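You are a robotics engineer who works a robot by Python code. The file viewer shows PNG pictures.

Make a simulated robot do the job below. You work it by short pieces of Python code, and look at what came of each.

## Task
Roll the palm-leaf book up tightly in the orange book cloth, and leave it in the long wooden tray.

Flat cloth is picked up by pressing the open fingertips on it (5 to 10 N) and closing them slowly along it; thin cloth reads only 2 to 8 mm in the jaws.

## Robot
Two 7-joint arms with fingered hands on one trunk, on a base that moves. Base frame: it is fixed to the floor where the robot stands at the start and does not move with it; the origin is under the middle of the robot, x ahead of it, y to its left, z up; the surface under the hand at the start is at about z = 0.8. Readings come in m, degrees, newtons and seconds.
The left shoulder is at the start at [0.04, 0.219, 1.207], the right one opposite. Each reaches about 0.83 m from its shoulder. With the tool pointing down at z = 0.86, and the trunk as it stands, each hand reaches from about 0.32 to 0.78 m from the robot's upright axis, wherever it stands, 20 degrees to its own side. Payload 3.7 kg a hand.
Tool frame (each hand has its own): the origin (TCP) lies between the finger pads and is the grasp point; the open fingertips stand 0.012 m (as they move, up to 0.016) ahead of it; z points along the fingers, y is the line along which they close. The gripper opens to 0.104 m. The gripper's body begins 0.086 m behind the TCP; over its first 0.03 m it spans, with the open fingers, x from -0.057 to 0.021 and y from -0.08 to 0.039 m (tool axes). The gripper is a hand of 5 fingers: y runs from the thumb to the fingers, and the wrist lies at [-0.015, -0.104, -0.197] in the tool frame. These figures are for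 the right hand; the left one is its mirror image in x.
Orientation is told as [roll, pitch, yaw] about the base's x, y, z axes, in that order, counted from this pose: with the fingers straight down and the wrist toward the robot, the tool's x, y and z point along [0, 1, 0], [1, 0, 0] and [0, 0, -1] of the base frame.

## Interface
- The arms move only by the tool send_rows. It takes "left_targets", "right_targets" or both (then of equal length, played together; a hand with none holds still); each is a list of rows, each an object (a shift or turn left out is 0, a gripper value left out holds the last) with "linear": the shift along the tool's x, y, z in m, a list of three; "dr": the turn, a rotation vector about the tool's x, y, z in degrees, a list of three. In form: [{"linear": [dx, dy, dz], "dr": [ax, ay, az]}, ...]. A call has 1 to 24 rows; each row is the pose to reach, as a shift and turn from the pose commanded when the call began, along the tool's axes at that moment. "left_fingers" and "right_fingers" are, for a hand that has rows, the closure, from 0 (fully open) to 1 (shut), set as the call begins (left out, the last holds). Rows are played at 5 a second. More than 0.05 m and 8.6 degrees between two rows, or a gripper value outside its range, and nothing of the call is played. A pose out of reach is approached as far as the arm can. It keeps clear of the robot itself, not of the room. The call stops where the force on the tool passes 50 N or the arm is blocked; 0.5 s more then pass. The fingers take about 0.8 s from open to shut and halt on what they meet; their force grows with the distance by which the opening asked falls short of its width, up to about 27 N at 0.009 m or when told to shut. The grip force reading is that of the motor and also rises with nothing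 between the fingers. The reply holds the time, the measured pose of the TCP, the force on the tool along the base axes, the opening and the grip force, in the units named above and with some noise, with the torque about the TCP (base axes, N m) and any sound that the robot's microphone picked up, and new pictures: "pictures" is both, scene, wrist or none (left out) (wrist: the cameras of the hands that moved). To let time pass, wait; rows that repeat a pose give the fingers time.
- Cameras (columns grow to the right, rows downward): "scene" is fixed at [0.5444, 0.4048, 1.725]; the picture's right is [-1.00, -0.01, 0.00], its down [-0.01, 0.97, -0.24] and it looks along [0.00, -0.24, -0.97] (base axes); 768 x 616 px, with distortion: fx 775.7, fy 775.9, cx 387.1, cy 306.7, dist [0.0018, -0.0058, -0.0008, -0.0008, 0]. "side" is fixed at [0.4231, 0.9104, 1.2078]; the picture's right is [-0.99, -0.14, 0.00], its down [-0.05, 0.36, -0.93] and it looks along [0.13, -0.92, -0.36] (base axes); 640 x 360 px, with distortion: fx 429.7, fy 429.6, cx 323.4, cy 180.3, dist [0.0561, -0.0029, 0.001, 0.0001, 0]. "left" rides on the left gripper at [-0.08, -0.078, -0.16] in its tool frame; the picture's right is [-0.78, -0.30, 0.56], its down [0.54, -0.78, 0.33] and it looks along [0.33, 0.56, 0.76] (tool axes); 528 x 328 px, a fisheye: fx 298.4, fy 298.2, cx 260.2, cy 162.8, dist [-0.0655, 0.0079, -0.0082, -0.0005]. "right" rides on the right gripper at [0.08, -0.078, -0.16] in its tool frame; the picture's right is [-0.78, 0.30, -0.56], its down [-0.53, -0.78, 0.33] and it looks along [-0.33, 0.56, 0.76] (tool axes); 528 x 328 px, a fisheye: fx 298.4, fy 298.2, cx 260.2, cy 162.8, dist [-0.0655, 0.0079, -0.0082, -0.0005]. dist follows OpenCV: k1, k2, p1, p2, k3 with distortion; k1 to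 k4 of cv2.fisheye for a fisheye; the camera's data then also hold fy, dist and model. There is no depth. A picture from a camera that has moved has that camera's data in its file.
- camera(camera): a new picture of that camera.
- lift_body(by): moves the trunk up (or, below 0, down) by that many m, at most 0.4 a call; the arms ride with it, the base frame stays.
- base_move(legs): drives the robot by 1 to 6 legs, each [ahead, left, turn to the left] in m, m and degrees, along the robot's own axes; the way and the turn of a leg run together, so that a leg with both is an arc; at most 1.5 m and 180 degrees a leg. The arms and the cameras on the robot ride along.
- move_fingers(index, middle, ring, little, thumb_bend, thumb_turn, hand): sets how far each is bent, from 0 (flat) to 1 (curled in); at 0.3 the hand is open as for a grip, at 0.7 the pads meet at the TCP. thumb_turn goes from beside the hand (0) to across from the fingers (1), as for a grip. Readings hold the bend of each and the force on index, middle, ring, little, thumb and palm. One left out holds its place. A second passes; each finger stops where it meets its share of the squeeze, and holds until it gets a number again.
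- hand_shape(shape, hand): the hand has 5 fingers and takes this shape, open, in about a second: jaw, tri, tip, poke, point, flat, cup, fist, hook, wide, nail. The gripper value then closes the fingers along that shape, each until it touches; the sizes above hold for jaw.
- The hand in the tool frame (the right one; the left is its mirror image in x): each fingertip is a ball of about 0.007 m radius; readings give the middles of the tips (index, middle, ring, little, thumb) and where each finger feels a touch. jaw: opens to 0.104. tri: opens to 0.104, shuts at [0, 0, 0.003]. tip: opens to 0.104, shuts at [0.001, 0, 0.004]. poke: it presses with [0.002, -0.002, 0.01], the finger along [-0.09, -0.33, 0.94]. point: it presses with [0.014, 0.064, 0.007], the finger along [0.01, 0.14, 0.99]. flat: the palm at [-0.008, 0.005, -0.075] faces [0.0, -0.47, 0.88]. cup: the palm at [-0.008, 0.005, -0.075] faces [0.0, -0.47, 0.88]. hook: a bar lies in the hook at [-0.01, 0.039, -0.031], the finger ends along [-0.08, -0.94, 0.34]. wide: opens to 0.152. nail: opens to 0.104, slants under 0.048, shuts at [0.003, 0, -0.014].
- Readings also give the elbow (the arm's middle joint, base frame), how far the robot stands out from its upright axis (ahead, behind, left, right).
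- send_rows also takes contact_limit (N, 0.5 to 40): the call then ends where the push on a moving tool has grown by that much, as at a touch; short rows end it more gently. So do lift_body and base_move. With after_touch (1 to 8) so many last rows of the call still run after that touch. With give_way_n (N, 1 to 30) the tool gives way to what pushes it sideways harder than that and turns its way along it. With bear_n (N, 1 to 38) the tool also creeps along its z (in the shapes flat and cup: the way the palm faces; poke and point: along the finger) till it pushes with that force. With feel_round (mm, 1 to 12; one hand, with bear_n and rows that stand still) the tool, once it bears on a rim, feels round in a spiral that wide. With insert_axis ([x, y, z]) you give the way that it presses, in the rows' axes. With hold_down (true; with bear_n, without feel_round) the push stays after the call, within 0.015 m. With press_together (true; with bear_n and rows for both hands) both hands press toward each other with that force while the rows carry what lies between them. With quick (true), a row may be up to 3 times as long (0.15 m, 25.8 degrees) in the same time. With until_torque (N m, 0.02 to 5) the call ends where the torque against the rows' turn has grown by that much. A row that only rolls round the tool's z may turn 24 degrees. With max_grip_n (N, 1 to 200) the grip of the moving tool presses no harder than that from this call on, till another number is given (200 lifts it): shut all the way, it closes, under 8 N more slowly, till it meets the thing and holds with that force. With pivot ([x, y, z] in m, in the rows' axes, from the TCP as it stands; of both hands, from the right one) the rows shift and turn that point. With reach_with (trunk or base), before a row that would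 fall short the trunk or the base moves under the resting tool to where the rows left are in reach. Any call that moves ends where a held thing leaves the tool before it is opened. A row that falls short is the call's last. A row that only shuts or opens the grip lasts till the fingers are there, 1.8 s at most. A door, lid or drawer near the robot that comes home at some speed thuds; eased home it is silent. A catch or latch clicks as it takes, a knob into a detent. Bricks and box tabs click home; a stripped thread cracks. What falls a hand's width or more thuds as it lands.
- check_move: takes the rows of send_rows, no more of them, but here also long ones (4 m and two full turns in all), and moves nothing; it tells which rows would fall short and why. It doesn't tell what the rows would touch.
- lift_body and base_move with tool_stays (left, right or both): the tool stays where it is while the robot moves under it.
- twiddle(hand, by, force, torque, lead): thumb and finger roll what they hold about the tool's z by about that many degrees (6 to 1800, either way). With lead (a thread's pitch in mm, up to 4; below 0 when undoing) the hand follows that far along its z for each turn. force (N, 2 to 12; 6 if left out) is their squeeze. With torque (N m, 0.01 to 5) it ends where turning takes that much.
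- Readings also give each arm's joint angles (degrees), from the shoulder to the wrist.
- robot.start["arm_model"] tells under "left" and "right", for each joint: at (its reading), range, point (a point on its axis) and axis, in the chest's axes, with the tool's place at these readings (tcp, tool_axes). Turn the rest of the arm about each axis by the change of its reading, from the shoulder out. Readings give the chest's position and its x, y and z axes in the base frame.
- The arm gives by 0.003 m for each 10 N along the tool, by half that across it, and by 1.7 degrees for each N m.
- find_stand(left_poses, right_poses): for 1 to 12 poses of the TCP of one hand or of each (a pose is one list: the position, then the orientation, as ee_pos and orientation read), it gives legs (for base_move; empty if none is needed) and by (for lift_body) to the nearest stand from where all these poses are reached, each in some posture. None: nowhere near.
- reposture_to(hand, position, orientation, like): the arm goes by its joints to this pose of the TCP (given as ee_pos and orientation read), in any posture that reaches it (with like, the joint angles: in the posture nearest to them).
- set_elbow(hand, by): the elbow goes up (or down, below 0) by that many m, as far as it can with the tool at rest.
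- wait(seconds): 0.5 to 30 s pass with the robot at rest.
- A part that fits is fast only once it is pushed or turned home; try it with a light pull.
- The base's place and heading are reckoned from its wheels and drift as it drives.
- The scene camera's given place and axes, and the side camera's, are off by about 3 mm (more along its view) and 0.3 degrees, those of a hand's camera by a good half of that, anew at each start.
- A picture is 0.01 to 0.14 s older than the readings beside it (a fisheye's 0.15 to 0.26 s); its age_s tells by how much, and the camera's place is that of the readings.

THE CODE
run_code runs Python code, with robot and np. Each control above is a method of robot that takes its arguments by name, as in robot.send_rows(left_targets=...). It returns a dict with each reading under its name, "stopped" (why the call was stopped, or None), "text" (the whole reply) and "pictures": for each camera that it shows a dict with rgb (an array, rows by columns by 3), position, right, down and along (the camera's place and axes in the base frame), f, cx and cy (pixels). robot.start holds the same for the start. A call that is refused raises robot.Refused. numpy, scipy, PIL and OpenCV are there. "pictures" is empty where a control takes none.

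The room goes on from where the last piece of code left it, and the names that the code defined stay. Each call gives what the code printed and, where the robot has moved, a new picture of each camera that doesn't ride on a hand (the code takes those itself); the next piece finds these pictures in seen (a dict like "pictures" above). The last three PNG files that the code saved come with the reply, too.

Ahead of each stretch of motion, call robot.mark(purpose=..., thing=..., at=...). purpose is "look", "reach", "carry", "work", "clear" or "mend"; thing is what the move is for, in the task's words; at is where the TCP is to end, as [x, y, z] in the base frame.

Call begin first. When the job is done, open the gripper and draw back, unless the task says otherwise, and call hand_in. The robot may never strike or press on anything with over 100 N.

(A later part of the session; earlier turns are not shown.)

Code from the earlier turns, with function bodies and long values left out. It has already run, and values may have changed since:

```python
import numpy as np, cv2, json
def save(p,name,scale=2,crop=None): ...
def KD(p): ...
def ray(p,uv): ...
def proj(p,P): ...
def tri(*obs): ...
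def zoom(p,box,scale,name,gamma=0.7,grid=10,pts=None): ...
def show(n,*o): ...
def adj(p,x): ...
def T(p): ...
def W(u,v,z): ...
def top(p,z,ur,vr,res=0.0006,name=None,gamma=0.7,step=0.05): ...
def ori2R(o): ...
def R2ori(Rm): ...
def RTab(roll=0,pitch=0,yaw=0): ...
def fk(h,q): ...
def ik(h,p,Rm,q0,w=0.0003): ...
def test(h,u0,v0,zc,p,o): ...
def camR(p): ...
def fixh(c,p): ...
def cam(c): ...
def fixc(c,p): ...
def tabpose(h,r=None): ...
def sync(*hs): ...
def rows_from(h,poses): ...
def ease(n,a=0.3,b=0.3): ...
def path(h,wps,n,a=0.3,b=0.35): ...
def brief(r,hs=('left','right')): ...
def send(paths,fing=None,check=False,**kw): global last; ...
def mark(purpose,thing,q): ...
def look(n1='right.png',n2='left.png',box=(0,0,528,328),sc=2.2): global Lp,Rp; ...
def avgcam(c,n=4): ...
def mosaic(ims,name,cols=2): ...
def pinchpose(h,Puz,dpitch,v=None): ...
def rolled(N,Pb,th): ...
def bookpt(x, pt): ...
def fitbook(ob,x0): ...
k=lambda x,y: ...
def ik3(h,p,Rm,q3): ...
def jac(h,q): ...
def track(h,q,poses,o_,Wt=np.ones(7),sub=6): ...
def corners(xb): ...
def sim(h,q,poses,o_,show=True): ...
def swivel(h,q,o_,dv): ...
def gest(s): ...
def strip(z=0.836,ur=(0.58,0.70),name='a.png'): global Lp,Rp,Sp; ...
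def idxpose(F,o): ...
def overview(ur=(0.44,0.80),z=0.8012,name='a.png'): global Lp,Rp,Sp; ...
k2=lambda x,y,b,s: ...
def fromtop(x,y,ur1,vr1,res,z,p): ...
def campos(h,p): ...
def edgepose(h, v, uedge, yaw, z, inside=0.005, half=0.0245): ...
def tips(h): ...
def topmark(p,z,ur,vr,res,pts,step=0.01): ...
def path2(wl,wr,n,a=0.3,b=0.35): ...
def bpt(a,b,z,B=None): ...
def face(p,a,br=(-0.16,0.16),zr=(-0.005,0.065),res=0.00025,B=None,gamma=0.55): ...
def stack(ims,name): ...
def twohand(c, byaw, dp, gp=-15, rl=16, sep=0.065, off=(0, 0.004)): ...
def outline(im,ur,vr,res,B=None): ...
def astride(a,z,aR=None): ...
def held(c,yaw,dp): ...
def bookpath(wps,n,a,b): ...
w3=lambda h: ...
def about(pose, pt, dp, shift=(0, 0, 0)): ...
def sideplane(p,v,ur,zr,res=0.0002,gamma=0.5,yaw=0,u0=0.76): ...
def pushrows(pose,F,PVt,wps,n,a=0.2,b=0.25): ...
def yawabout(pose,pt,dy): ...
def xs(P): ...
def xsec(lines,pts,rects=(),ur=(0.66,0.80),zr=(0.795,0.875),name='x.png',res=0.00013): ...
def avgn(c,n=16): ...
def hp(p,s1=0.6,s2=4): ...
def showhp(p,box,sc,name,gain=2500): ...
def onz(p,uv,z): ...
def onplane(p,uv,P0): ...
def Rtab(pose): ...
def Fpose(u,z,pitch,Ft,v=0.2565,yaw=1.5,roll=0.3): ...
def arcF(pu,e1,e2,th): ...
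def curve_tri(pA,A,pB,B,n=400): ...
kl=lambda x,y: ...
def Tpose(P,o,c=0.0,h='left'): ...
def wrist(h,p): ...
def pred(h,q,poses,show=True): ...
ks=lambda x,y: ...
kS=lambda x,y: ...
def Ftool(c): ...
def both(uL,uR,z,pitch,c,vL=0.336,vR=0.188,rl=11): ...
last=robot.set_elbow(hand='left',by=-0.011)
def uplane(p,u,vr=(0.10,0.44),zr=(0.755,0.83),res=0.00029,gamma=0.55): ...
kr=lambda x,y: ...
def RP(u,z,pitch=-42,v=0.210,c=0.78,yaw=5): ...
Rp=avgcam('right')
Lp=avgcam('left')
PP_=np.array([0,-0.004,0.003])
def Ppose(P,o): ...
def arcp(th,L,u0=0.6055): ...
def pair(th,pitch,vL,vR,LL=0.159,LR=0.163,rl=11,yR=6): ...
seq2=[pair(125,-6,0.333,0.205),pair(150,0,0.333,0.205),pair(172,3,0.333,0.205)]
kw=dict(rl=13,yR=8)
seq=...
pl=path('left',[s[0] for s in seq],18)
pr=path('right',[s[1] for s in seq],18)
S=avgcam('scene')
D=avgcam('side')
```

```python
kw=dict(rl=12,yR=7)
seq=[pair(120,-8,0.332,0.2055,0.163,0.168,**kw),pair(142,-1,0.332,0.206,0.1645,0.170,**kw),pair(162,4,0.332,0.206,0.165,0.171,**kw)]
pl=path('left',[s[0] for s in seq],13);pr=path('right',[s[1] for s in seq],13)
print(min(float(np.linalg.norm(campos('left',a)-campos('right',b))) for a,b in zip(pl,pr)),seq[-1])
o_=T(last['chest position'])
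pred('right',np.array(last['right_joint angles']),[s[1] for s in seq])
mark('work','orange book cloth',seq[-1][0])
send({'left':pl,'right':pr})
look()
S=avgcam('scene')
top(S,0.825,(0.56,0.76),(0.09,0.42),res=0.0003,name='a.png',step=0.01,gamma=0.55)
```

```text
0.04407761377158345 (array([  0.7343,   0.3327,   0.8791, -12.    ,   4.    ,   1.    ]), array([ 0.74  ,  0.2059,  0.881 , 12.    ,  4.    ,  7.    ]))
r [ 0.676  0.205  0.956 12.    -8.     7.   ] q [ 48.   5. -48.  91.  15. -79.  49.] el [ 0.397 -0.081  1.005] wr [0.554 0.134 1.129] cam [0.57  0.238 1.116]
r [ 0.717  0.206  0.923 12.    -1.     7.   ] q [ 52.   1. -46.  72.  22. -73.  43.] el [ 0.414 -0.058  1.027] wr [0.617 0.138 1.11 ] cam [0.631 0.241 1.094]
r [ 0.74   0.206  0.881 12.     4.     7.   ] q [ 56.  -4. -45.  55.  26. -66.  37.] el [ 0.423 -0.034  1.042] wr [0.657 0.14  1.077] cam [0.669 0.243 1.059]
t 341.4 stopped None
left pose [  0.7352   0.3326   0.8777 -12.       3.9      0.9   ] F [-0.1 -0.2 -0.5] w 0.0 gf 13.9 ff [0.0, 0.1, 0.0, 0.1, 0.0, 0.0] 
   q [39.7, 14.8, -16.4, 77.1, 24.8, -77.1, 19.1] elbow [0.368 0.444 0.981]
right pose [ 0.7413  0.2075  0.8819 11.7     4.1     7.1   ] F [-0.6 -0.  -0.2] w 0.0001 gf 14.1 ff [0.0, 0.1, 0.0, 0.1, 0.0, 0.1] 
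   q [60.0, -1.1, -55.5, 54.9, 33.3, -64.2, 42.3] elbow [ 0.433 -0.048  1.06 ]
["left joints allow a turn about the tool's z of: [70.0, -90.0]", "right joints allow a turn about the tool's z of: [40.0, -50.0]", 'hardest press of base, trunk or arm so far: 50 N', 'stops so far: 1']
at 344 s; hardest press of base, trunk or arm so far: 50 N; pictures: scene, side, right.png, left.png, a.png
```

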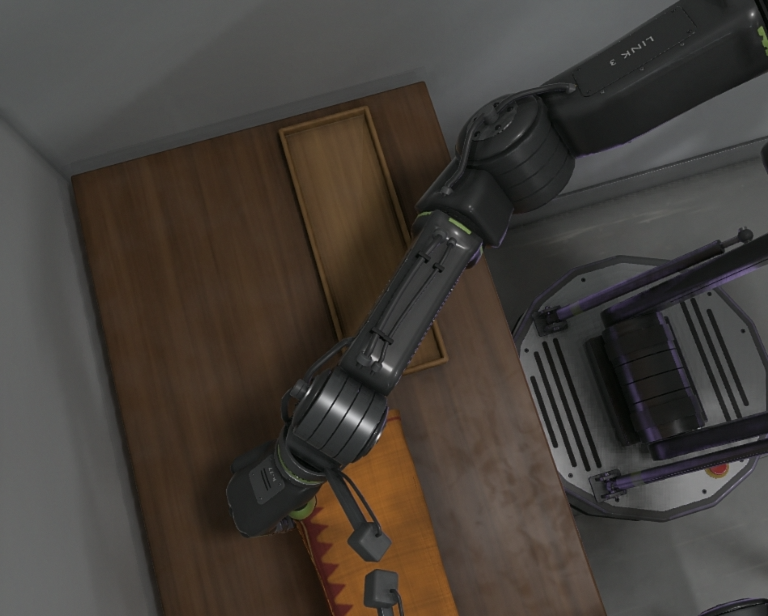

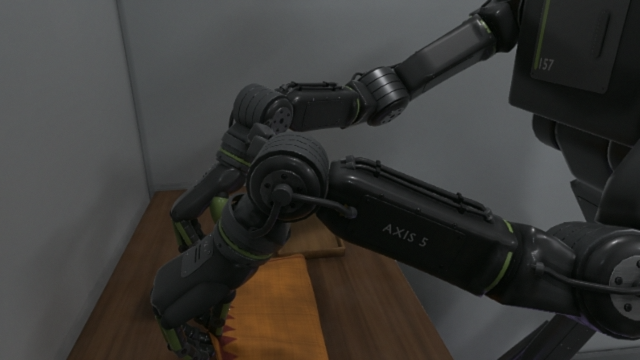

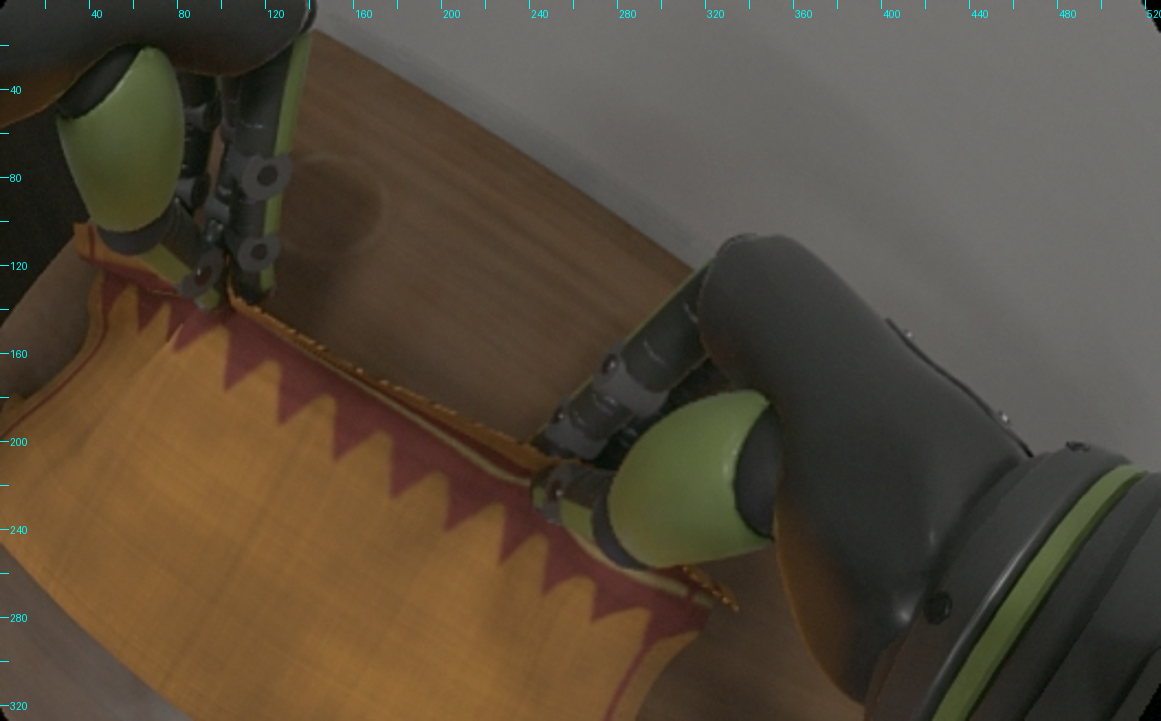

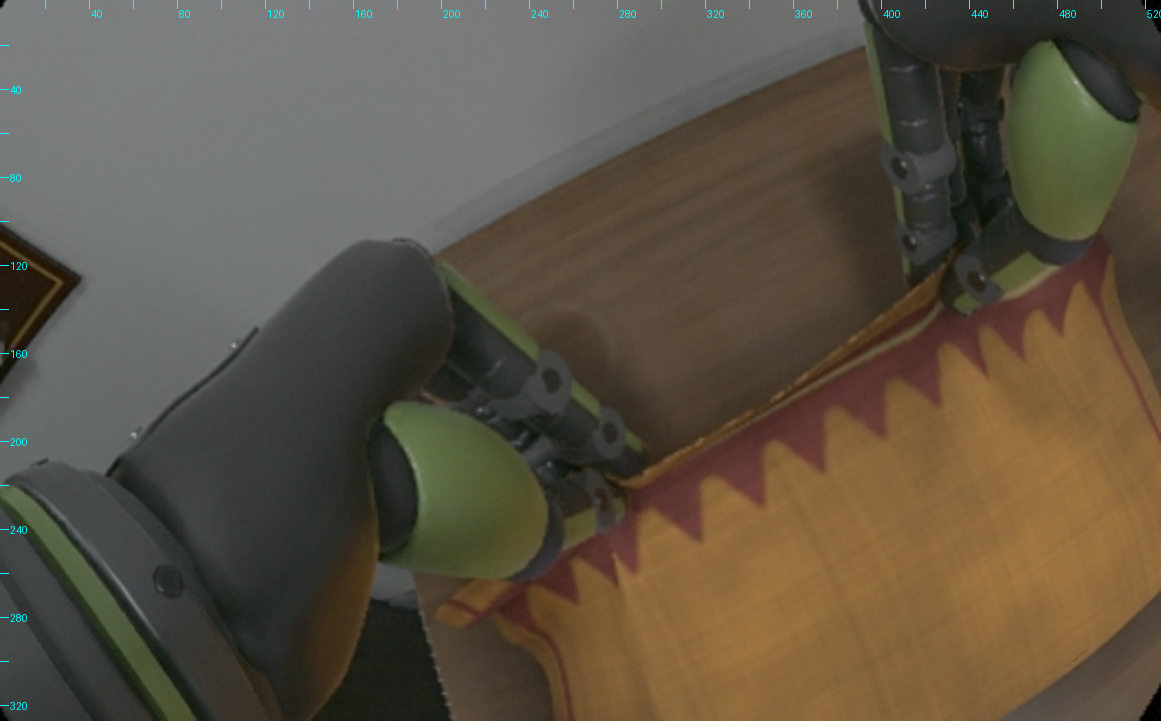

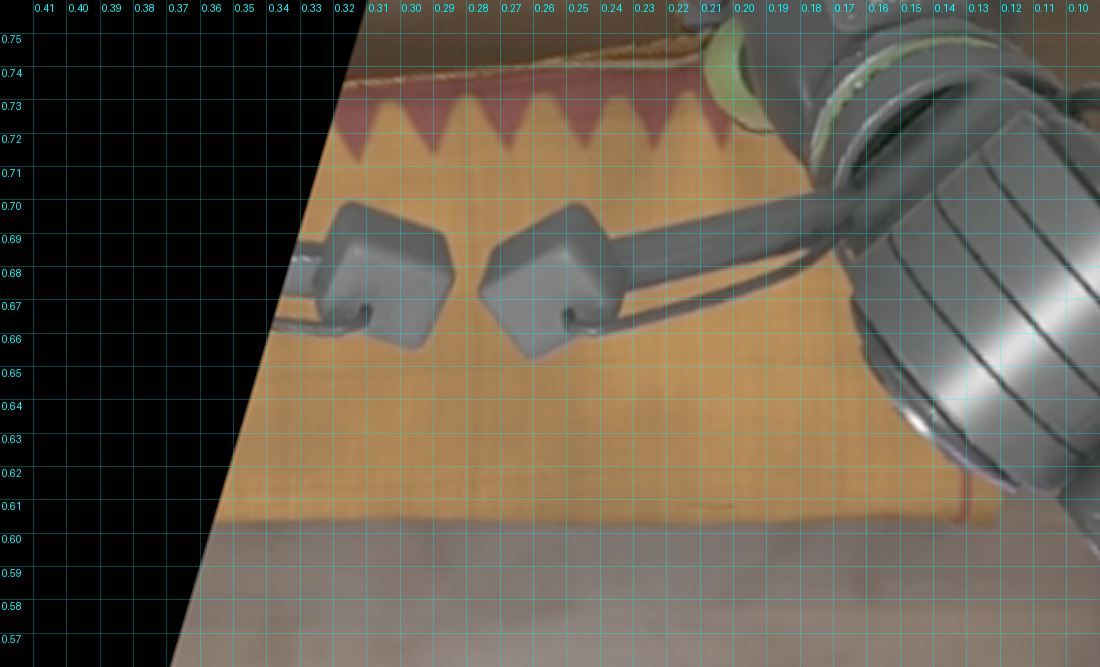

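```python
o_=T(last['chest position']);print(o_)
qL=np.array(last['left_joint angles']);qR=np.array(last['right_joint angles'])
cs=[(0.629,0.250,0.8185),(0.60,0.20,0.885),(0.52,0.05,0.89),(0.485,-0.10,0.885),(0.53,-0.10,0.845),(0.59,-0.10,0.825)]
for nm,f in (('two',lambda c:twohand(c,0,0,-6,12,0.071,(0.0015,0.0075))),):
    print(nm)
    pred('left',qL,[f(c)['left'] for c in cs]);pred('right',qR,[f(c)['right'] for c in cs])
print('one right')
pred('right',qR,[np.r_[c[0],c[1]+0.006,c[2]+0.0075,0,-6,0] for c in cs])
print('one left')
pred('left',qL,[np.r_[c[0],c[1]-0.006,c[2]+0.0075,0,-6,0] for c in cs])
print([ (j['range']) for j in robot.start['arm_model']['right']['joints']] if 'joints' in robot.start['arm_model']['right'] else robot.start['arm_model']['right'])
```

```text
[0.1154 0.1528 1.2077]
two
l [  0.63    0.321   0.826 -12.064  -5.868   1.252] q [ 13.  18. -16. 104.  17. -67.  25.] el [0.24  0.465 0.919] wr [0.506 0.374 1.004] cam [0.536 0.274 0.99 ]
l [  0.601   0.271   0.892 -12.064  -5.868   1.252] q [ 16.  14. -20. 117.  11. -82.  31.] el [0.256 0.44  0.916] wr [0.477 0.324 1.07 ] cam [0.507 0.224 1.057]
l [  0.522   0.121   0.898 -12.064  -5.868   1.252] q [ 12.  -2. -42. 120. -15. -91.  43.] el [0.233 0.344 0.902] wr [0.397 0.174 1.075] cam [0.427 0.074 1.062]
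l [  0.486  -0.029   0.892 -12.064  -5.868   1.252] q [ 13. -20. -57.  99. -30. -89.  55.] el [0.231 0.244 0.927] wr [0.362 0.024 1.07 ] cam [ 0.392 -0.076  1.057]
l [  0.532  -0.029   0.852 -12.064  -5.868   1.252] q [ 17. -19. -52.  89. -27. -80.  56.] el [0.25  0.251 0.93 ] wr [0.407 0.024 1.03 ] cam [ 0.437 -0.076  1.017]
l [  0.591  -0.029   0.832 -12.064  -5.868   1.252] q [ 24. -20. -47.  76. -23. -71.  56.] el [0.286 0.246 0.947] wr [0.467 0.024 1.01 ] cam [ 0.497 -0.076  0.997]
r [ 0.63   0.179  0.826 12.064 -5.868 -1.252] q [ 39.  13. -62.  92.   6. -71.  70.] el [ 0.357 -0.125  0.97 ] wr [0.506 0.126 1.004] cam [0.536 0.226 0.99 ]
r [ 0.601  0.129  0.892 12.064 -5.868 -1.252] q [ 40.  23. -58. 111.  13. -82.  68.] el [ 0.353 -0.176  0.985] wr [0.477 0.076 1.07 ] cam [0.507 0.176 1.057]
r [ 0.522 -0.021  0.898 12.064 -5.868 -1.252] q [ 25.  56. -48. 134.  21. -70.  70.] el [ 0.246 -0.323  1.04 ] wr [ 0.397 -0.074  1.075] cam [0.427 0.026 1.062]
r [ 0.486 -0.171  0.892 12.064 -5.868 -1.252] q [  8.  94. -43. 130.  22. -30.  84.] el [ 0.167 -0.387  1.218] wr [ 0.362 -0.224  1.07 ] cam [ 0.392 -0.124  1.057]
r [ 0.532 -0.171  0.852 12.064 -5.868 -1.252] q [ 11.  79. -42. 119.  31. -33.  66.] el [ 0.183 -0.378  1.14 ] wr [ 0.407 -0.224  1.03 ] cam [ 0.437 -0.124  1.017]
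r [ 0.591 -0.171  0.832 12.064 -5.868 -1.252] q [ 22.  68. -46. 106.  41. -36.  50.] el [ 0.217 -0.357  1.089] wr [ 0.467 -0.224  1.01 ] cam [ 0.497 -0.124  0.997]
one right
r [ 0.629  0.256  0.826  0.    -6.     0.   ] q [ 47.  -4. -71.  75.   2. -80.  71.] el [ 0.388 -0.028  0.997] wr [0.505 0.241 1.011] cam [0.535 0.336 0.977]
r [ 0.6    0.206  0.892  0.    -6.     0.   ] q [ 48.   5. -68.  97.   7. -94.  68.] el [ 0.394 -0.08   1.001] wr [0.476 0.191 1.078] cam [0.506 0.286 1.043]
r [ 0.52   0.056  0.898  0.    -6.     0.   ] q [ 38.  34. -63. 130.  10. -97.  69.] el [ 0.328 -0.231  0.997] wr [0.396 0.041 1.083] cam [0.426 0.136 1.048]
r [ 0.485 -0.094  0.892  0.    -6.     0.   ] q [ 25.  71. -54. 140.  17. -70.  72.] el [ 0.216 -0.363  1.104] wr [ 0.361 -0.109  1.078] cam [ 0.391 -0.014  1.043]
r [ 0.53  -0.094  0.852  0.    -6.     0.   ] q [ 27.  63. -56. 127.  16. -65.  68.] el [ 0.234 -0.345  1.072] wr [ 0.406 -0.109  1.038] cam [ 0.436 -0.014  1.003]
r [ 0.59  -0.094  0.832  0.    -6.     0.   ] q [ 32.  56. -57. 114.  19. -61.  61.] el [ 0.266 -0.321  1.05 ] wr [ 0.466 -0.109  1.018] cam [ 0.496 -0.014  0.983]
one left
l [ 0.629  0.244  0.826  0.    -6.     0.   ] q [ 19.  10. -32. 101.  -4. -76.  34.] el [0.274 0.416 0.919] wr [0.505 0.259 1.011] cam [0.535 0.164 0.977]
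l [ 0.6    0.194  0.892  0.    -6.     0.   ] q [ 23.   4. -36. 110.  -9. -92.  35.] el [0.292 0.378 0.923] wr [0.476 0.209 1.078] cam [0.506 0.114 1.043]
l [ 0.52   0.044  0.898  0.    -6.     0.   ] q [ 21. -14. -54. 103. -26. -99.  46.] el [0.272 0.276 0.929] wr [0.396 0.059 1.083] cam [ 0.426 -0.036  1.048]
l [ 0.485 -0.106  0.892  0.    -6.     0.   ] q [ 24. -36. -62.  71. -33. -93.  61.] el [0.262 0.17  0.986] wr [ 0.361 -0.091  1.078] cam [ 0.391 -0.186  1.043]
l [ 0.53  -0.106  0.852  0.    -6.     0.   ] q [ 28. -35. -57.  59. -31. -83.  63.] el [0.282 0.172 0.995] wr [ 0.406 -0.091  1.038] cam [ 0.436 -0.186  1.003]
l [ 0.59  -0.106  0.832  0.    -6.     0.   ] q [ 39. -38. -50.  40. -28. -71.  66.] el [0.314 0.16  1.031] wr [ 0.466 -0.091  1.018] cam [ 0.496 -0.186  0.983]
{'at': [35.41, -10.06, -39.58, 109.6, -9.59, -114.52, 35.89], 'range': [[-66.0, 170.0], [-23.0, 147.0], [-147.0, 147.0], [2.0, 144.0], [-164.0, 164.0], [-115.0, 115.0], [-172.0, 172.0]], 'point': [[0.0383, -0.1535, 0.0003], [0.0383, -0.222, 0.0001], [0.0927, -0.2052, -0.0761], [0.2309, -0.1535, -0.2433], [0.2772, -0.0963, -0.1819], [0.3446, 0.0094, -0.0272], [0.3777, 0.0095, -0.0711]], 'axis': [[0.0, -1.0, -0.0024], [-0.8142, 0.0014, -0.5806], [0.5717, 0.1765, -0.8013], [0.5969, -0.7595, 0.2586], [0.3385, 0.5306, 0.7771], [0.4674, -0.8116, 0.3506], [0.6026, 0.0023, -0.798]], 'slides': [False, False, False, False, False, False, False], 'tcp': [0.4492, 0.025, -0.2243], 'tool_axes': [[0.0006, 1.0, 0.0033], [1.0, -0.0006, 0.001], [0.001, 0.0033, -1.0]]}
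at 344 s; hardest press of base, trunk or arm so far: 50 N; pictures: none, as the robot has not moved
```

```python
cs=[(0.629,0.250,0.8185),(0.61,0.22,0.87),(0.55,0.08,0.885),(0.495,-0.095,0.88),(0.53,-0.095,0.842),(0.59,-0.095,0.825)]
for roll,pitch,dv in ((0,-6,0.0),(-10,-6,0.0),(-10,-6,0.06),(-10,-6,0.12),(-10,-15,0.1),(-20,-6,0.08)):
    ps=[np.r_[c[0],c[1]+0.012,c[2]+0.0075,roll,pitch,0] for c in cs]
    q=track('right',qR,ps[:1],o_,sub=12)[-1][0]
    print('roll',roll,'pitch',pitch,'dv',dv)
    if dv: q=swivel('right',q,o_,dv)
    pred('right',q,ps)
print(robot.find_stand(left_poses=[list(W(0.588,-0.09,0.83))+[-12,-6,17.5-5]])['text'])
```

```text
roll 0 pitch -6 dv 0.0
r [ 0.629  0.262  0.826  0.    -6.     0.   ] q [ 47.  -5. -71.  74.   2. -80.  71.] el [ 0.388 -0.022  0.999] wr [0.505 0.247 1.011] cam [0.535 0.342 0.977]
r [ 0.61   0.232  0.878  0.    -6.     0.   ] q [ 48.   1. -69.  90.   5. -91.  69.] el [ 0.395 -0.056  1.002] wr [0.486 0.217 1.063] cam [0.516 0.312 1.028]
r [ 0.55   0.092  0.892  0.    -6.     0.   ] q [ 41.  26. -65. 121.   9. -96.  68.] el [ 0.351 -0.194  0.992] wr [0.426 0.077 1.078] cam [0.456 0.172 1.043]
r [ 0.495 -0.083  0.888  0.    -6.     0.   ] q [ 27.  67. -55. 138.  17. -72.  71.] el [ 0.227 -0.354  1.087] wr [ 0.371 -0.098  1.073] cam [ 0.401 -0.003  1.038]
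r [ 0.53  -0.083  0.849  0.    -6.     0.   ] q [ 27.  61. -57. 127.  15. -67.  68.] el [ 0.24  -0.339  1.063] wr [ 0.406 -0.098  1.035] cam [ 0.436 -0.003  1.   ]
r [ 0.59  -0.083  0.832  0.    -6.     0.   ] q [ 32.  54. -57. 114.  18. -62.  62.] el [ 0.27  -0.316  1.045] wr [ 0.466 -0.098  1.018] cam [ 0.496 -0.003  0.983]
roll -10 pitch -6 dv 0.0
r [  0.629   0.262   0.826 -10.     -6.      0.   ] q [ 51. -11. -76.  66.   2. -86.  69.] el [0.395 0.009 1.016] wr [0.505 0.281 1.011] cam [0.536 0.369 0.961]
r [  0.61    0.232   0.878 -10.     -6.      0.   ] q [ 52.  -4. -73.  83.   5. -97.  67.] el [ 0.405 -0.027  1.018] wr [0.486 0.251 1.062] cam [0.517 0.339 1.012]
r [  0.55    0.092   0.892 -10.     -6.      0.   ] q [  46.   21.  -71.  117.    7. -105.   66.] el [ 0.374 -0.167  1.001] wr [0.426 0.111 1.077] cam [0.457 0.199 1.027]
r [  0.495  -0.083   0.888 -10.     -6.      0.   ] q [ 34.  60. -64. 138.  12. -87.  68.] el [ 0.259 -0.335  1.069] wr [ 0.371 -0.064  1.072] cam [0.402 0.024 1.022]
r [  0.53   -0.083   0.849 -10.     -6.      0.   ] q [ 34.  56. -65. 128.  10. -80.  67.] el [ 0.268 -0.322  1.053] wr [ 0.406 -0.064  1.034] cam [0.437 0.024 0.984]
r [  0.59   -0.083   0.832 -10.     -6.      0.   ] q [ 38.  50. -65. 114.  12. -74.  62.] el [ 0.295 -0.301  1.042] wr [ 0.466 -0.064  1.017] cam [0.497 0.024 0.967]
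roll -10 pitch -6 dv 0.06
  swivel right [ 29. -23. -41.  66. -34. -79.  44.] [0.307 0.069 0.966]
r [  0.629   0.262   0.826 -10.     -6.      0.   ] q [ 29. -23. -41.  66. -34. -79.  44.] el [0.307 0.069 0.966] wr [0.505 0.281 1.011] cam [0.536 0.369 0.961]
r [  0.61    0.232   0.878 -10.     -6.      0.   ] q [ 26. -20. -41.  83. -32. -89.  36.] el [0.298 0.054 0.953] wr [0.486 0.251 1.062] cam [0.517 0.339 1.012]
r [  0.55    0.092   0.892 -10.     -6.      0.   ] q [ 14.  -3. -36. 117. -26. -98.  23.] el [ 0.244 -0.041  0.904] wr [0.426 0.111 1.077] cam [0.457 0.199 1.027]
r [  0.495  -0.083   0.888 -10.     -6.      0.   ] q [ -4.  20. -12. 138.  -3. -91.  16.] el [ 0.154 -0.172  0.907] wr [ 0.371 -0.064  1.072] cam [0.402 0.024 1.022]
r [  0.53   -0.083   0.849 -10.     -6.      0.   ] q [ -2.  19. -13. 128.  -4. -82.  17.] el [ 0.163 -0.167  0.906] wr [ 0.406 -0.064  1.034] cam [0.437 0.024 0.984]
r [  0.59   -0.083   0.832 -10.     -6.      0.   ] q [  7.  17. -14. 114.  -3. -78.  16.] el [ 0.21  -0.156  0.907] wr [ 0.466 -0.064  1.017] cam [0.497 0.024 0.967]
roll -10 pitch -6 dv 0.12
  swivel right [ 20. -37. -19.  66. -56. -66.  31.] [0.255 0.13  0.981]
r [  0.629   0.262   0.826 -10.     -6.      0.   ] q [ 20. -37. -19.  66. -56. -66.  31.] el [0.255 0.13  0.981] wr [0.505 0.281 1.011] cam [0.536 0.369 0.961]
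r [  0.61    0.232   0.878 -10.     -6.      0.   ] q [ 14. -38. -22.  83. -54. -74.  19.] el [0.231 0.133 0.975] wr [0.486 0.251 1.062] cam [0.517 0.339 1.012]
r [  0.55    0.092   0.892 -10.     -6.      0.   ] q [ -0. -28. -20. 117. -42. -80.  -2.] el [0.172 0.087 0.932] wr [0.426 0.111 1.077] cam [0.457 0.199 1.027]
r [  0.495  -0.083   0.888 -10.     -6.      0.   ] q [ -6. -12.   5. 138. -12. -86. -18.] el [ 0.143 -0.002  0.897] wr [ 0.371 -0.064  1.072] cam [0.402 0.024 1.022]
r [  0.53   -0.083   0.849 -10.     -6.      0.   ] q [ -4. -12.   6. 128. -12. -78. -17.] el [ 0.153 -0.006  0.896] wr [ 0.406 -0.064  1.034] cam [0.437 0.024 0.984]
r [  0.59   -0.083   0.832 -10.     -6.      0.   ] q [  5. -11.   7. 114. -12. -74. -15.] el [ 0.202 -0.012  0.899] wr [ 0.466 -0.064  1.017] cam [0.497 0.024 0.967]
roll -10 pitch -15 dv 0.1
  swivel right [ 16. -31. -30.  69. -57. -64.  40.] [0.246 0.104 0.957]
r [  0.629   0.262   0.826 -10.    -15.      0.   ] q [ 16. -31. -30.  69. -57. -64.  40.] el [0.246 0.104 0.957] wr [0.478 0.281 0.989] cam [0.516 0.369 0.945]
r [  0.61    0.232   0.878 -10.    -15.      0.   ] q [ 11. -30. -32.  86. -54. -71.  28.] el [0.224 0.101 0.948] wr [0.459 0.251 1.04 ] cam [0.497 0.339 0.996]
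r [  0.55    0.092   0.892 -10.    -15.      0.   ] q [ -2. -17. -28. 120. -41. -76.  11.] el [0.159 0.031 0.906] wr [0.399 0.111 1.055] cam [0.437 0.199 1.011]
r [  0.495  -0.083   0.888 -10.    -15.      0.   ] q [-14.   4.  -3. 140. -10. -74.   2.] el [ 0.095 -0.091  0.896] wr [ 0.344 -0.064  1.05 ] cam [0.382 0.024 1.006]
r [  0.53   -0.083   0.849 -10.    -15.      0.   ] q [-11.   4.  -3. 129. -10. -67.   3.] el [ 0.111 -0.089  0.893] wr [ 0.379 -0.064  1.012] cam [0.417 0.024 0.968]
r [  0.59   -0.083   0.832 -10.    -15.      0.   ] q [ -2.   4.  -4. 117. -10. -64.   3.] el [ 0.165 -0.087  0.891] wr [ 0.439 -0.064  0.995] cam [0.477 0.024 0.951]
roll -20 pitch -6 dv 0.08
  swivel right [ 26. -36. -26.  55. -58. -74.  37.] [0.281 0.126 0.992]
r [  0.629   0.262   0.826 -20.     -6.      0.   ] q [ 26. -36. -26.  55. -58. -74.  37.] el [0.281 0.126 0.992] wr [0.506 0.315 1.004] cam [0.539 0.392 0.94 ]
r [  0.61    0.232   0.878 -20.     -6.      0.   ] q [ 20. -35. -28.  75. -58. -81.  24.] el [0.256 0.122 0.976] wr [0.487 0.285 1.056] cam [0.52  0.362 0.992]
r [  0.55    0.092   0.892 -20.     -6.      0.   ] q [  3. -23. -28. 112. -50. -86.   4.] el [0.189 0.062 0.92 ] wr [0.427 0.145 1.071] cam [0.46  0.222 1.007]
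r [  0.495  -0.083   0.888 -20.     -6.      0.   ] q [ -7.  -5.  -7. 137. -25. -86. -11.] el [ 0.135 -0.036  0.892] wr [ 0.372 -0.03   1.066] cam [0.405 0.047 1.002]
r [  0.53   -0.083   0.849 -20.     -6.      0.   ] q [ -5.  -5.  -5. 126. -24. -78.  -7.] el [ 0.147 -0.04   0.891] wr [ 0.407 -0.03   1.028] cam [0.44  0.047 0.964]
r [  0.59   -0.083   0.832 -20.     -6.      0.   ] q [  4.  -5.  -4. 113. -23. -74.  -6.] el [ 0.197 -0.041  0.894] wr [ 0.467 -0.03   1.011] cam [0.5   0.047 0.947]
legs: [[0.075, -0.075, 0.0]]
by: 0.0
at 344 s; hardest press of base, trunk or arm so far: 50 N; pictures: scene, side
```

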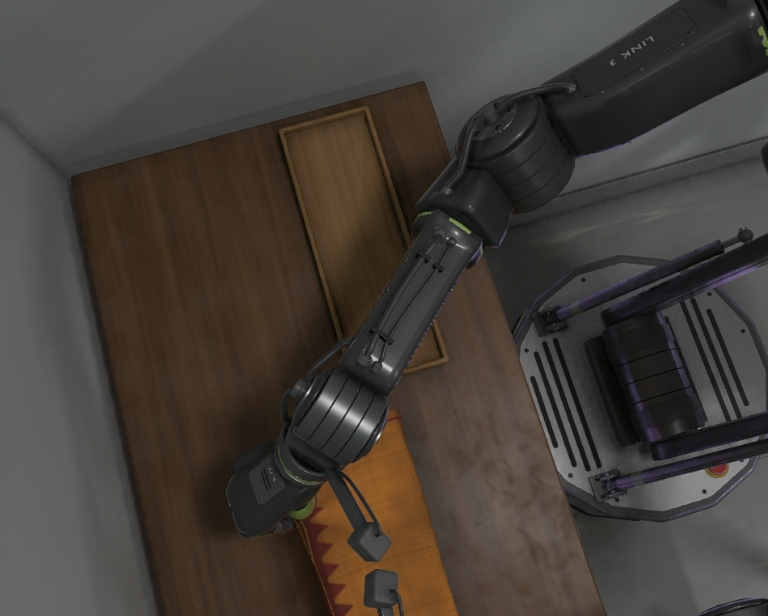

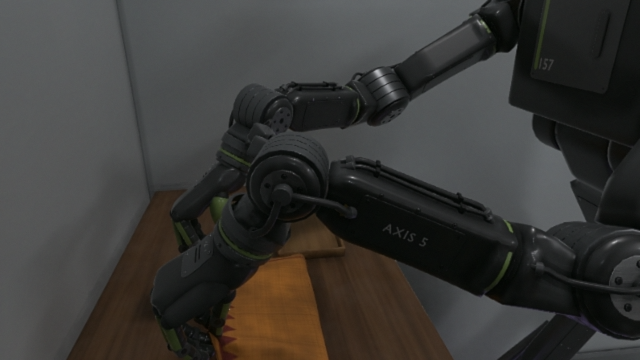

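```python
def pr2(uR,z,pitch,d=0.006): return Ppose((uR-d,0.332,z),(-12,pitch,1)),Ppose((uR,0.206,z),(12,pitch,7))
seq=[pr2(0.7395,0.850,6),pr2(0.735,0.830,7),pr2(0.727,0.8155,7)]
pl=path('left',[s[0] for s in seq],9);pr=path('right',[s[1] for s in seq],9)
print(min(float(np.linalg.norm(campos('left',a)-campos('right',b))) for a,b in zip(pl,pr)))
rr=robot.check_move(left_targets=rows_from('left',pl),right_targets=rows_from('right',pr));print(rr['text'][:200])
if rr['text'].startswith('every row'):
    mark('work','orange book cloth',seq[-1][0])
    send({'left':pl,'right':pr})
    print(tips('left'),tips('right'))
    look()
    S=avgcam('scene')
    top(S,0.825,(0.56,0.76),(0.09,0.42),res=0.0003,name='a.png',step=0.01,gamma=0.55)
```

```text
0.04304219657451698
every row is in reach
left fingertips at the last pose, as now bent (base frame): [[0.595, 0.525, 0.817], [0.589, 0.544, 0.81], [0.581, 0.561, 0.812], [0.58, 0.579, 0.821], [0.585, 0.533, 0.815]]
righ
t 346.7 stopped None
left pose [  0.7261   0.333    0.8163 -12.       6.9      0.9   ] F [ 0.2 -0.5  0.1] w 0.0 gf 13.8 ff [0.1, 0.1, 0.0, 0.1, 0.1, 0.1] 
   q [36.7, 13.8, -17.0, 70.5, 24.7, -71.1, 17.2] elbow [0.355 0.438 0.975]
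right pose [ 0.7331  0.206   0.8172 11.7     7.1     7.    ] F [-0.3  1.1 -0.4] w 0.0001 gf 13.6 ff [0.0, 0.0, 0.1, 0.1, 0.1, 0.0] 
   q [62.2, -1.4, -71.3, 45.2, 45.0, -53.2, 45.5] elbow [ 0.432 -0.045  1.07 ]
["left joints allow a turn about the tool's z of: [60.0, -80.0]", "right joints allow a turn about the tool's z of: [30.0, -40.0]", 'hardest press of base, trunk or arm so far: 50 N', 'stops so far: 1']
[[0.7266 0.3216 0.815 ]
 [0.7265 0.3413 0.8086]
 [0.7235 0.3608 0.8101]
 [0.7279 0.3781 0.8195]
 [0.7186 0.3322 0.8141]] [[0.7365 0.2118 0.812 ]
 [0.733  0.1964 0.81  ]
 [0.7354 0.1784 0.8112]
 [0.7399 0.1614 0.8198]
 [0.7266 0.2052 0.8153]]
at 347 s; hardest press of base, trunk or arm so far: 50 N; pictures: scene, side, right.png, left.png, a.png
```

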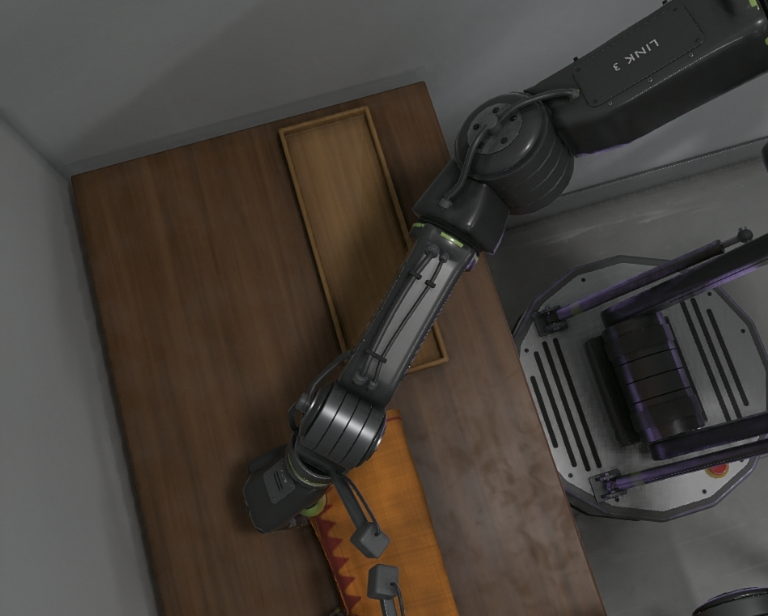

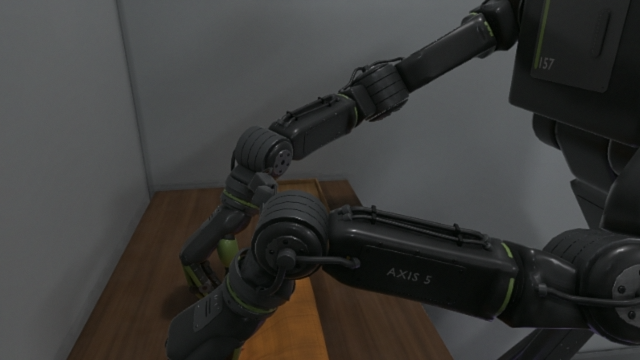

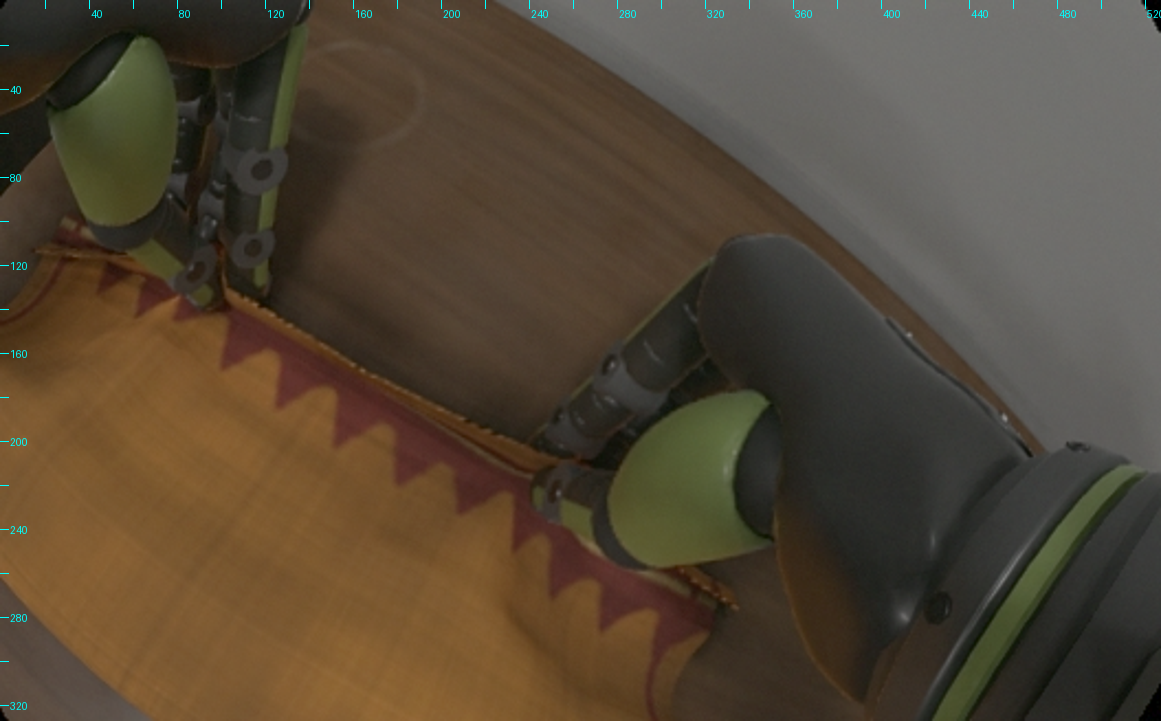

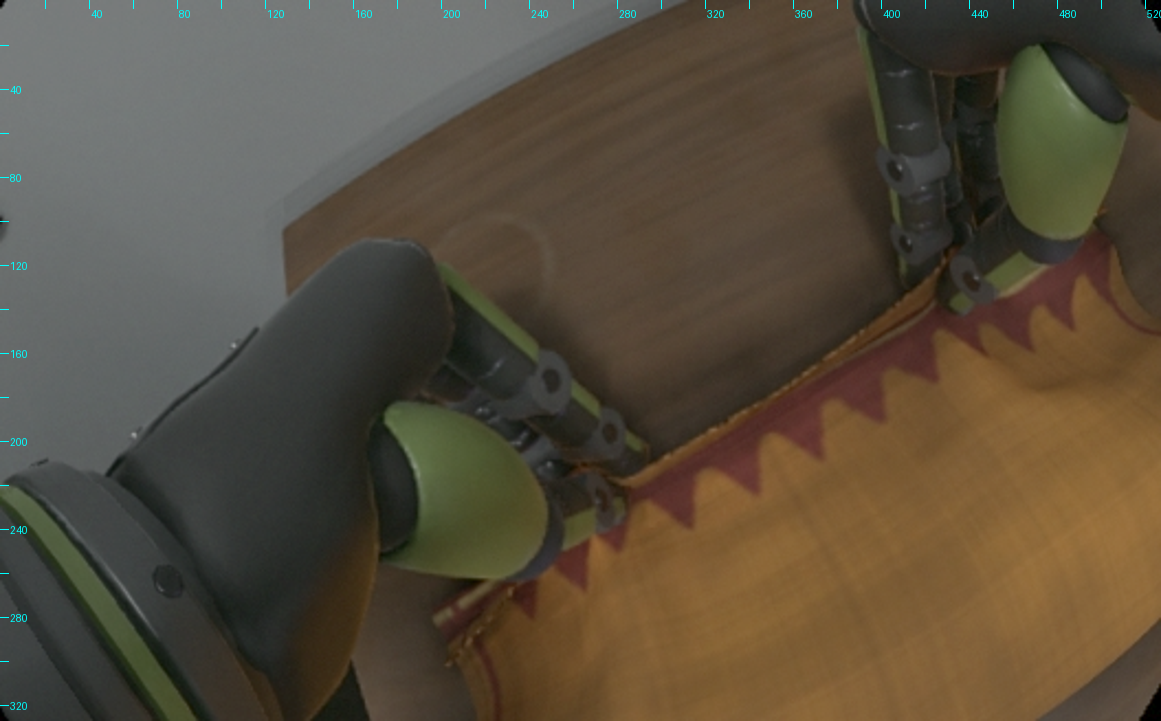

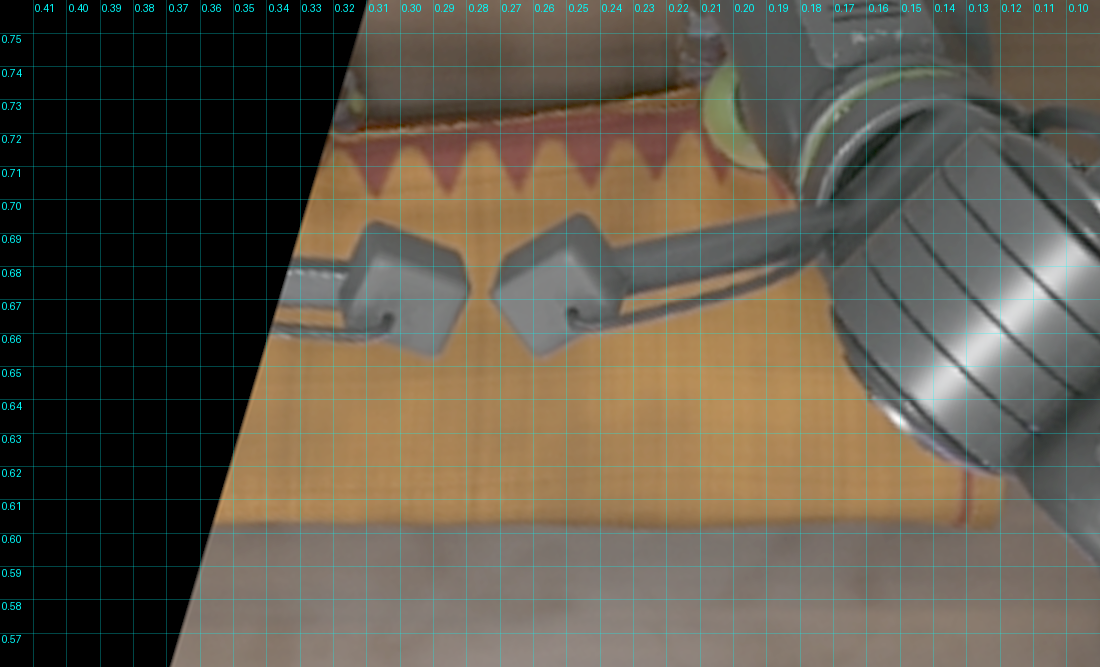

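```python
Rp=avgcam('right');Lp=avgcam('left')
zoom(Rp,(0,80,130,170),8,'a.png',gamma=0.5)
zoom(Lp,(180,240,290,328),9,'b.png',gamma=0.5)
zoom(Rp,(240,220,350,328),8,'c.png',gamma=0.5)
```

```text
at 347 s; hardest press of base, trunk or arm so far: 50 N; pictures: a.png, b.png, c.png
```

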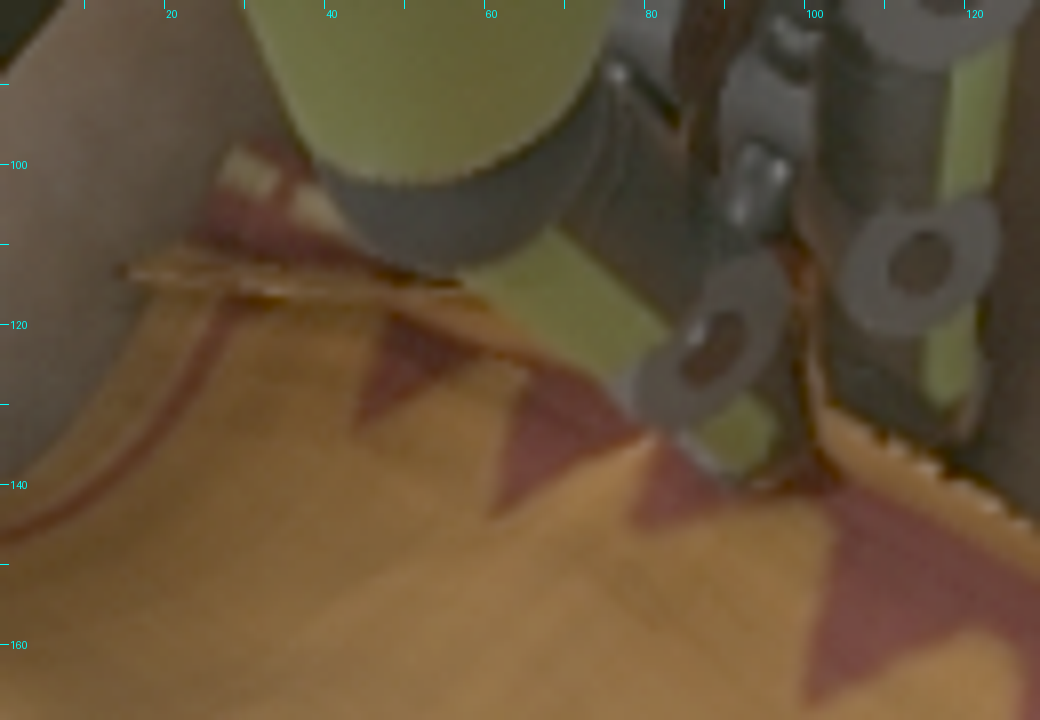

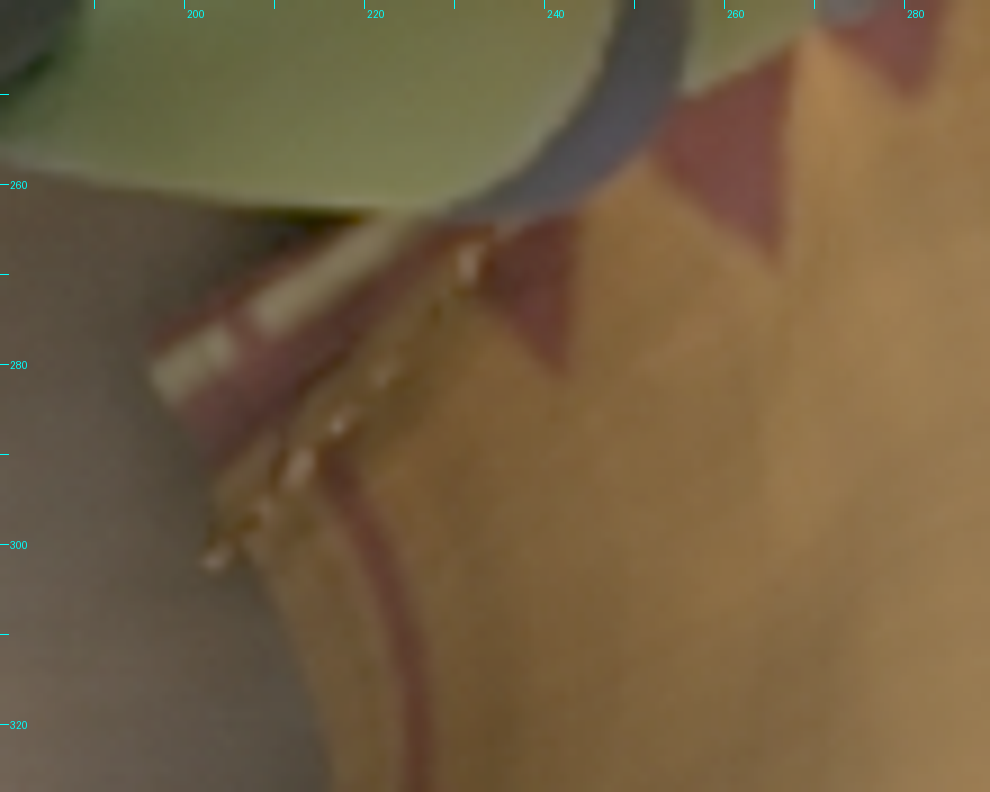

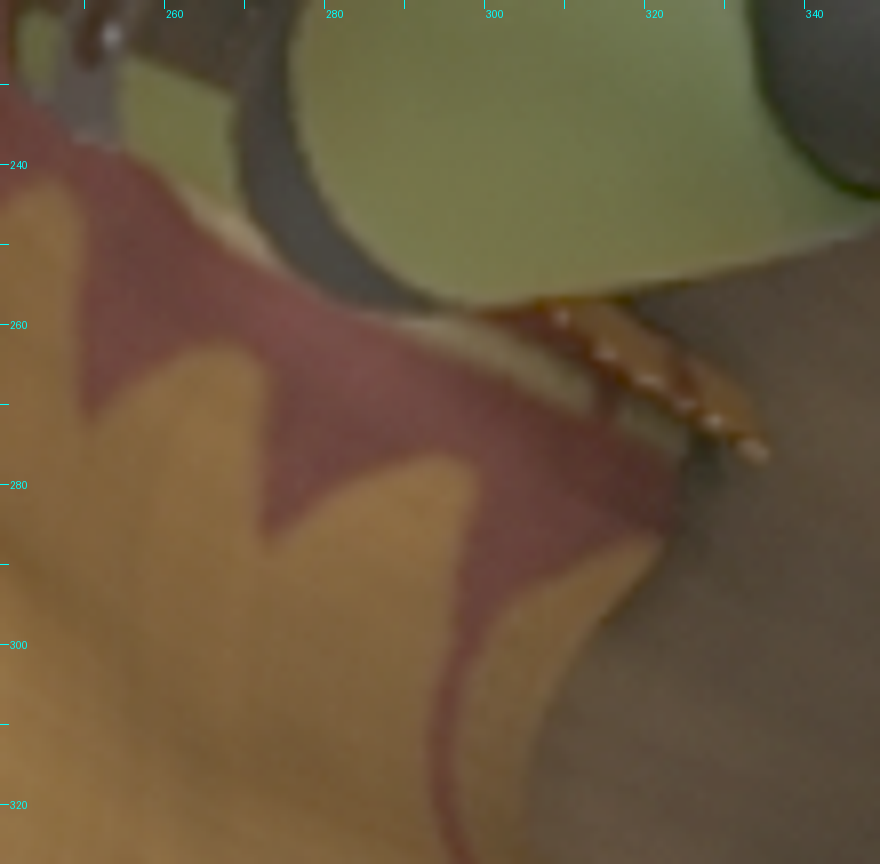

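```python
X,e=tri((Rp,(14.5,113.5)),(Lp,(203,302)));print(T(X),e)
X,e=tri((Rp,(27,99)),(Lp,(196.5,280)));print(T(X),e)
X,e=tri((Rp,(43.5,133)),(Lp,(242,281.5)));print(T(X),e)
c=0.72
def TP(h,u,v,z,pitch,c=c,roll=None,yaw=None):
    return Tpose((u,v,z),((-12 if h=='left' else 12) if roll is None else roll,pitch,(1 if h=='left' else 7) if yaw is None else yaw),c)
wl=[TP('left',0.7175,0.337,0.8125,3),TP('left',0.724,0.356,0.8118,0),TP('left',0.742,0.374,0.8118,-4)]
wr=[TP('right',0.7245,0.203,0.8125,3),TP('right',0.733,0.192,0.8118,0),TP('right',0.749,0.180,0.8118,-4)]
o_=T(last['chest position'])
pred('left',np.array(last['left_joint angles']),wl);pred('right',np.array(last['right_joint angles']),wr)
for h,w_ in (('left',wl),('right',wr)):
  for p in w_:
    Rm=ori2R(p[3:]);y=0.007+0.052*(1-c);sg=1 if h=='right' else -1
    print(np.round([p[:3]+Rm@np.array(t) for t in ([0.006*sg,y,0.004],[-0.011*sg,y,0.004],[-0.028*sg,y,0],[0,-y-0.001,0.003])],3).tolist())
```

```text
[0.6883 0.406  0.8052] [0.0006, 0.0006]
[0.7054 0.4061 0.8042] [0.0003, 0.0003]
[0.6952 0.3751 0.7939] [0.0007, 0.0007]
l [  0.74    0.338   0.814 -12.      3.      1.   ] q [ 37.  13. -17.  67.  24. -65.  15.] el [0.357 0.437 0.975] wr [0.645 0.392 1.009] cam [0.672 0.292 0.991]
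l [  0.747   0.357   0.814 -12.      0.      1.   ] q [ 36.  15. -16.  67.  26. -61.  13.] el [0.351 0.446 0.973] wr [0.642 0.411 1.004] cam [0.669 0.311 0.987]
l [  0.764   0.375   0.816 -12.     -4.      1.   ] q [ 37.  16. -15.  64.  28. -56.   9.] el [0.354 0.452 0.977] wr [0.646 0.428 0.998] cam [0.675 0.328 0.983]
r [ 0.747  0.205  0.814 12.     3.     7.   ] q [ 61.  -1. -72.  43.  43. -48.  46.] el [ 0.436 -0.042  1.064] wr [0.661 0.139 1.009] cam [0.673 0.242 0.991]
r [ 0.755  0.194  0.814 12.     0.     7.   ] q [ 61.   1. -72.  45.  40. -46.  48.] el [ 0.435 -0.055  1.06 ] wr [0.659 0.126 1.004] cam [0.673 0.229 0.987]
r [ 0.771  0.182  0.816 12.    -4.     7.   ] q [ 60.   2. -72.  45.  38. -41.  48.] el [ 0.434 -0.063  1.058] wr [0.662 0.113 0.998] cam [0.677 0.216 0.983]
[[0.762, 0.332, 0.81], [0.761, 0.348, 0.806], [0.761, 0.366, 0.807], [0.717, 0.337, 0.812]]
[[0.768, 0.351, 0.812], [0.768, 0.367, 0.808], [0.768, 0.385, 0.808], [0.724, 0.356, 0.811]]
[[0.786, 0.369, 0.815], [0.786, 0.385, 0.811], [0.786, 0.403, 0.812], [0.742, 0.374, 0.811]]
[[0.767, 0.215, 0.81], [0.769, 0.198, 0.806], [0.771, 0.181, 0.807], [0.724, 0.203, 0.812]]
[[0.776, 0.204, 0.812], [0.778, 0.187, 0.808], [0.78, 0.17, 0.808], [0.733, 0.192, 0.811]]
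[[0.792, 0.192, 0.815], [0.794, 0.175, 0.811], [0.796, 0.158, 0.812], [0.749, 0.18, 0.811]]
at 347 s; hardest press of base, trunk or arm so far: 50 N; pictures: none, as the robot has not moved
```

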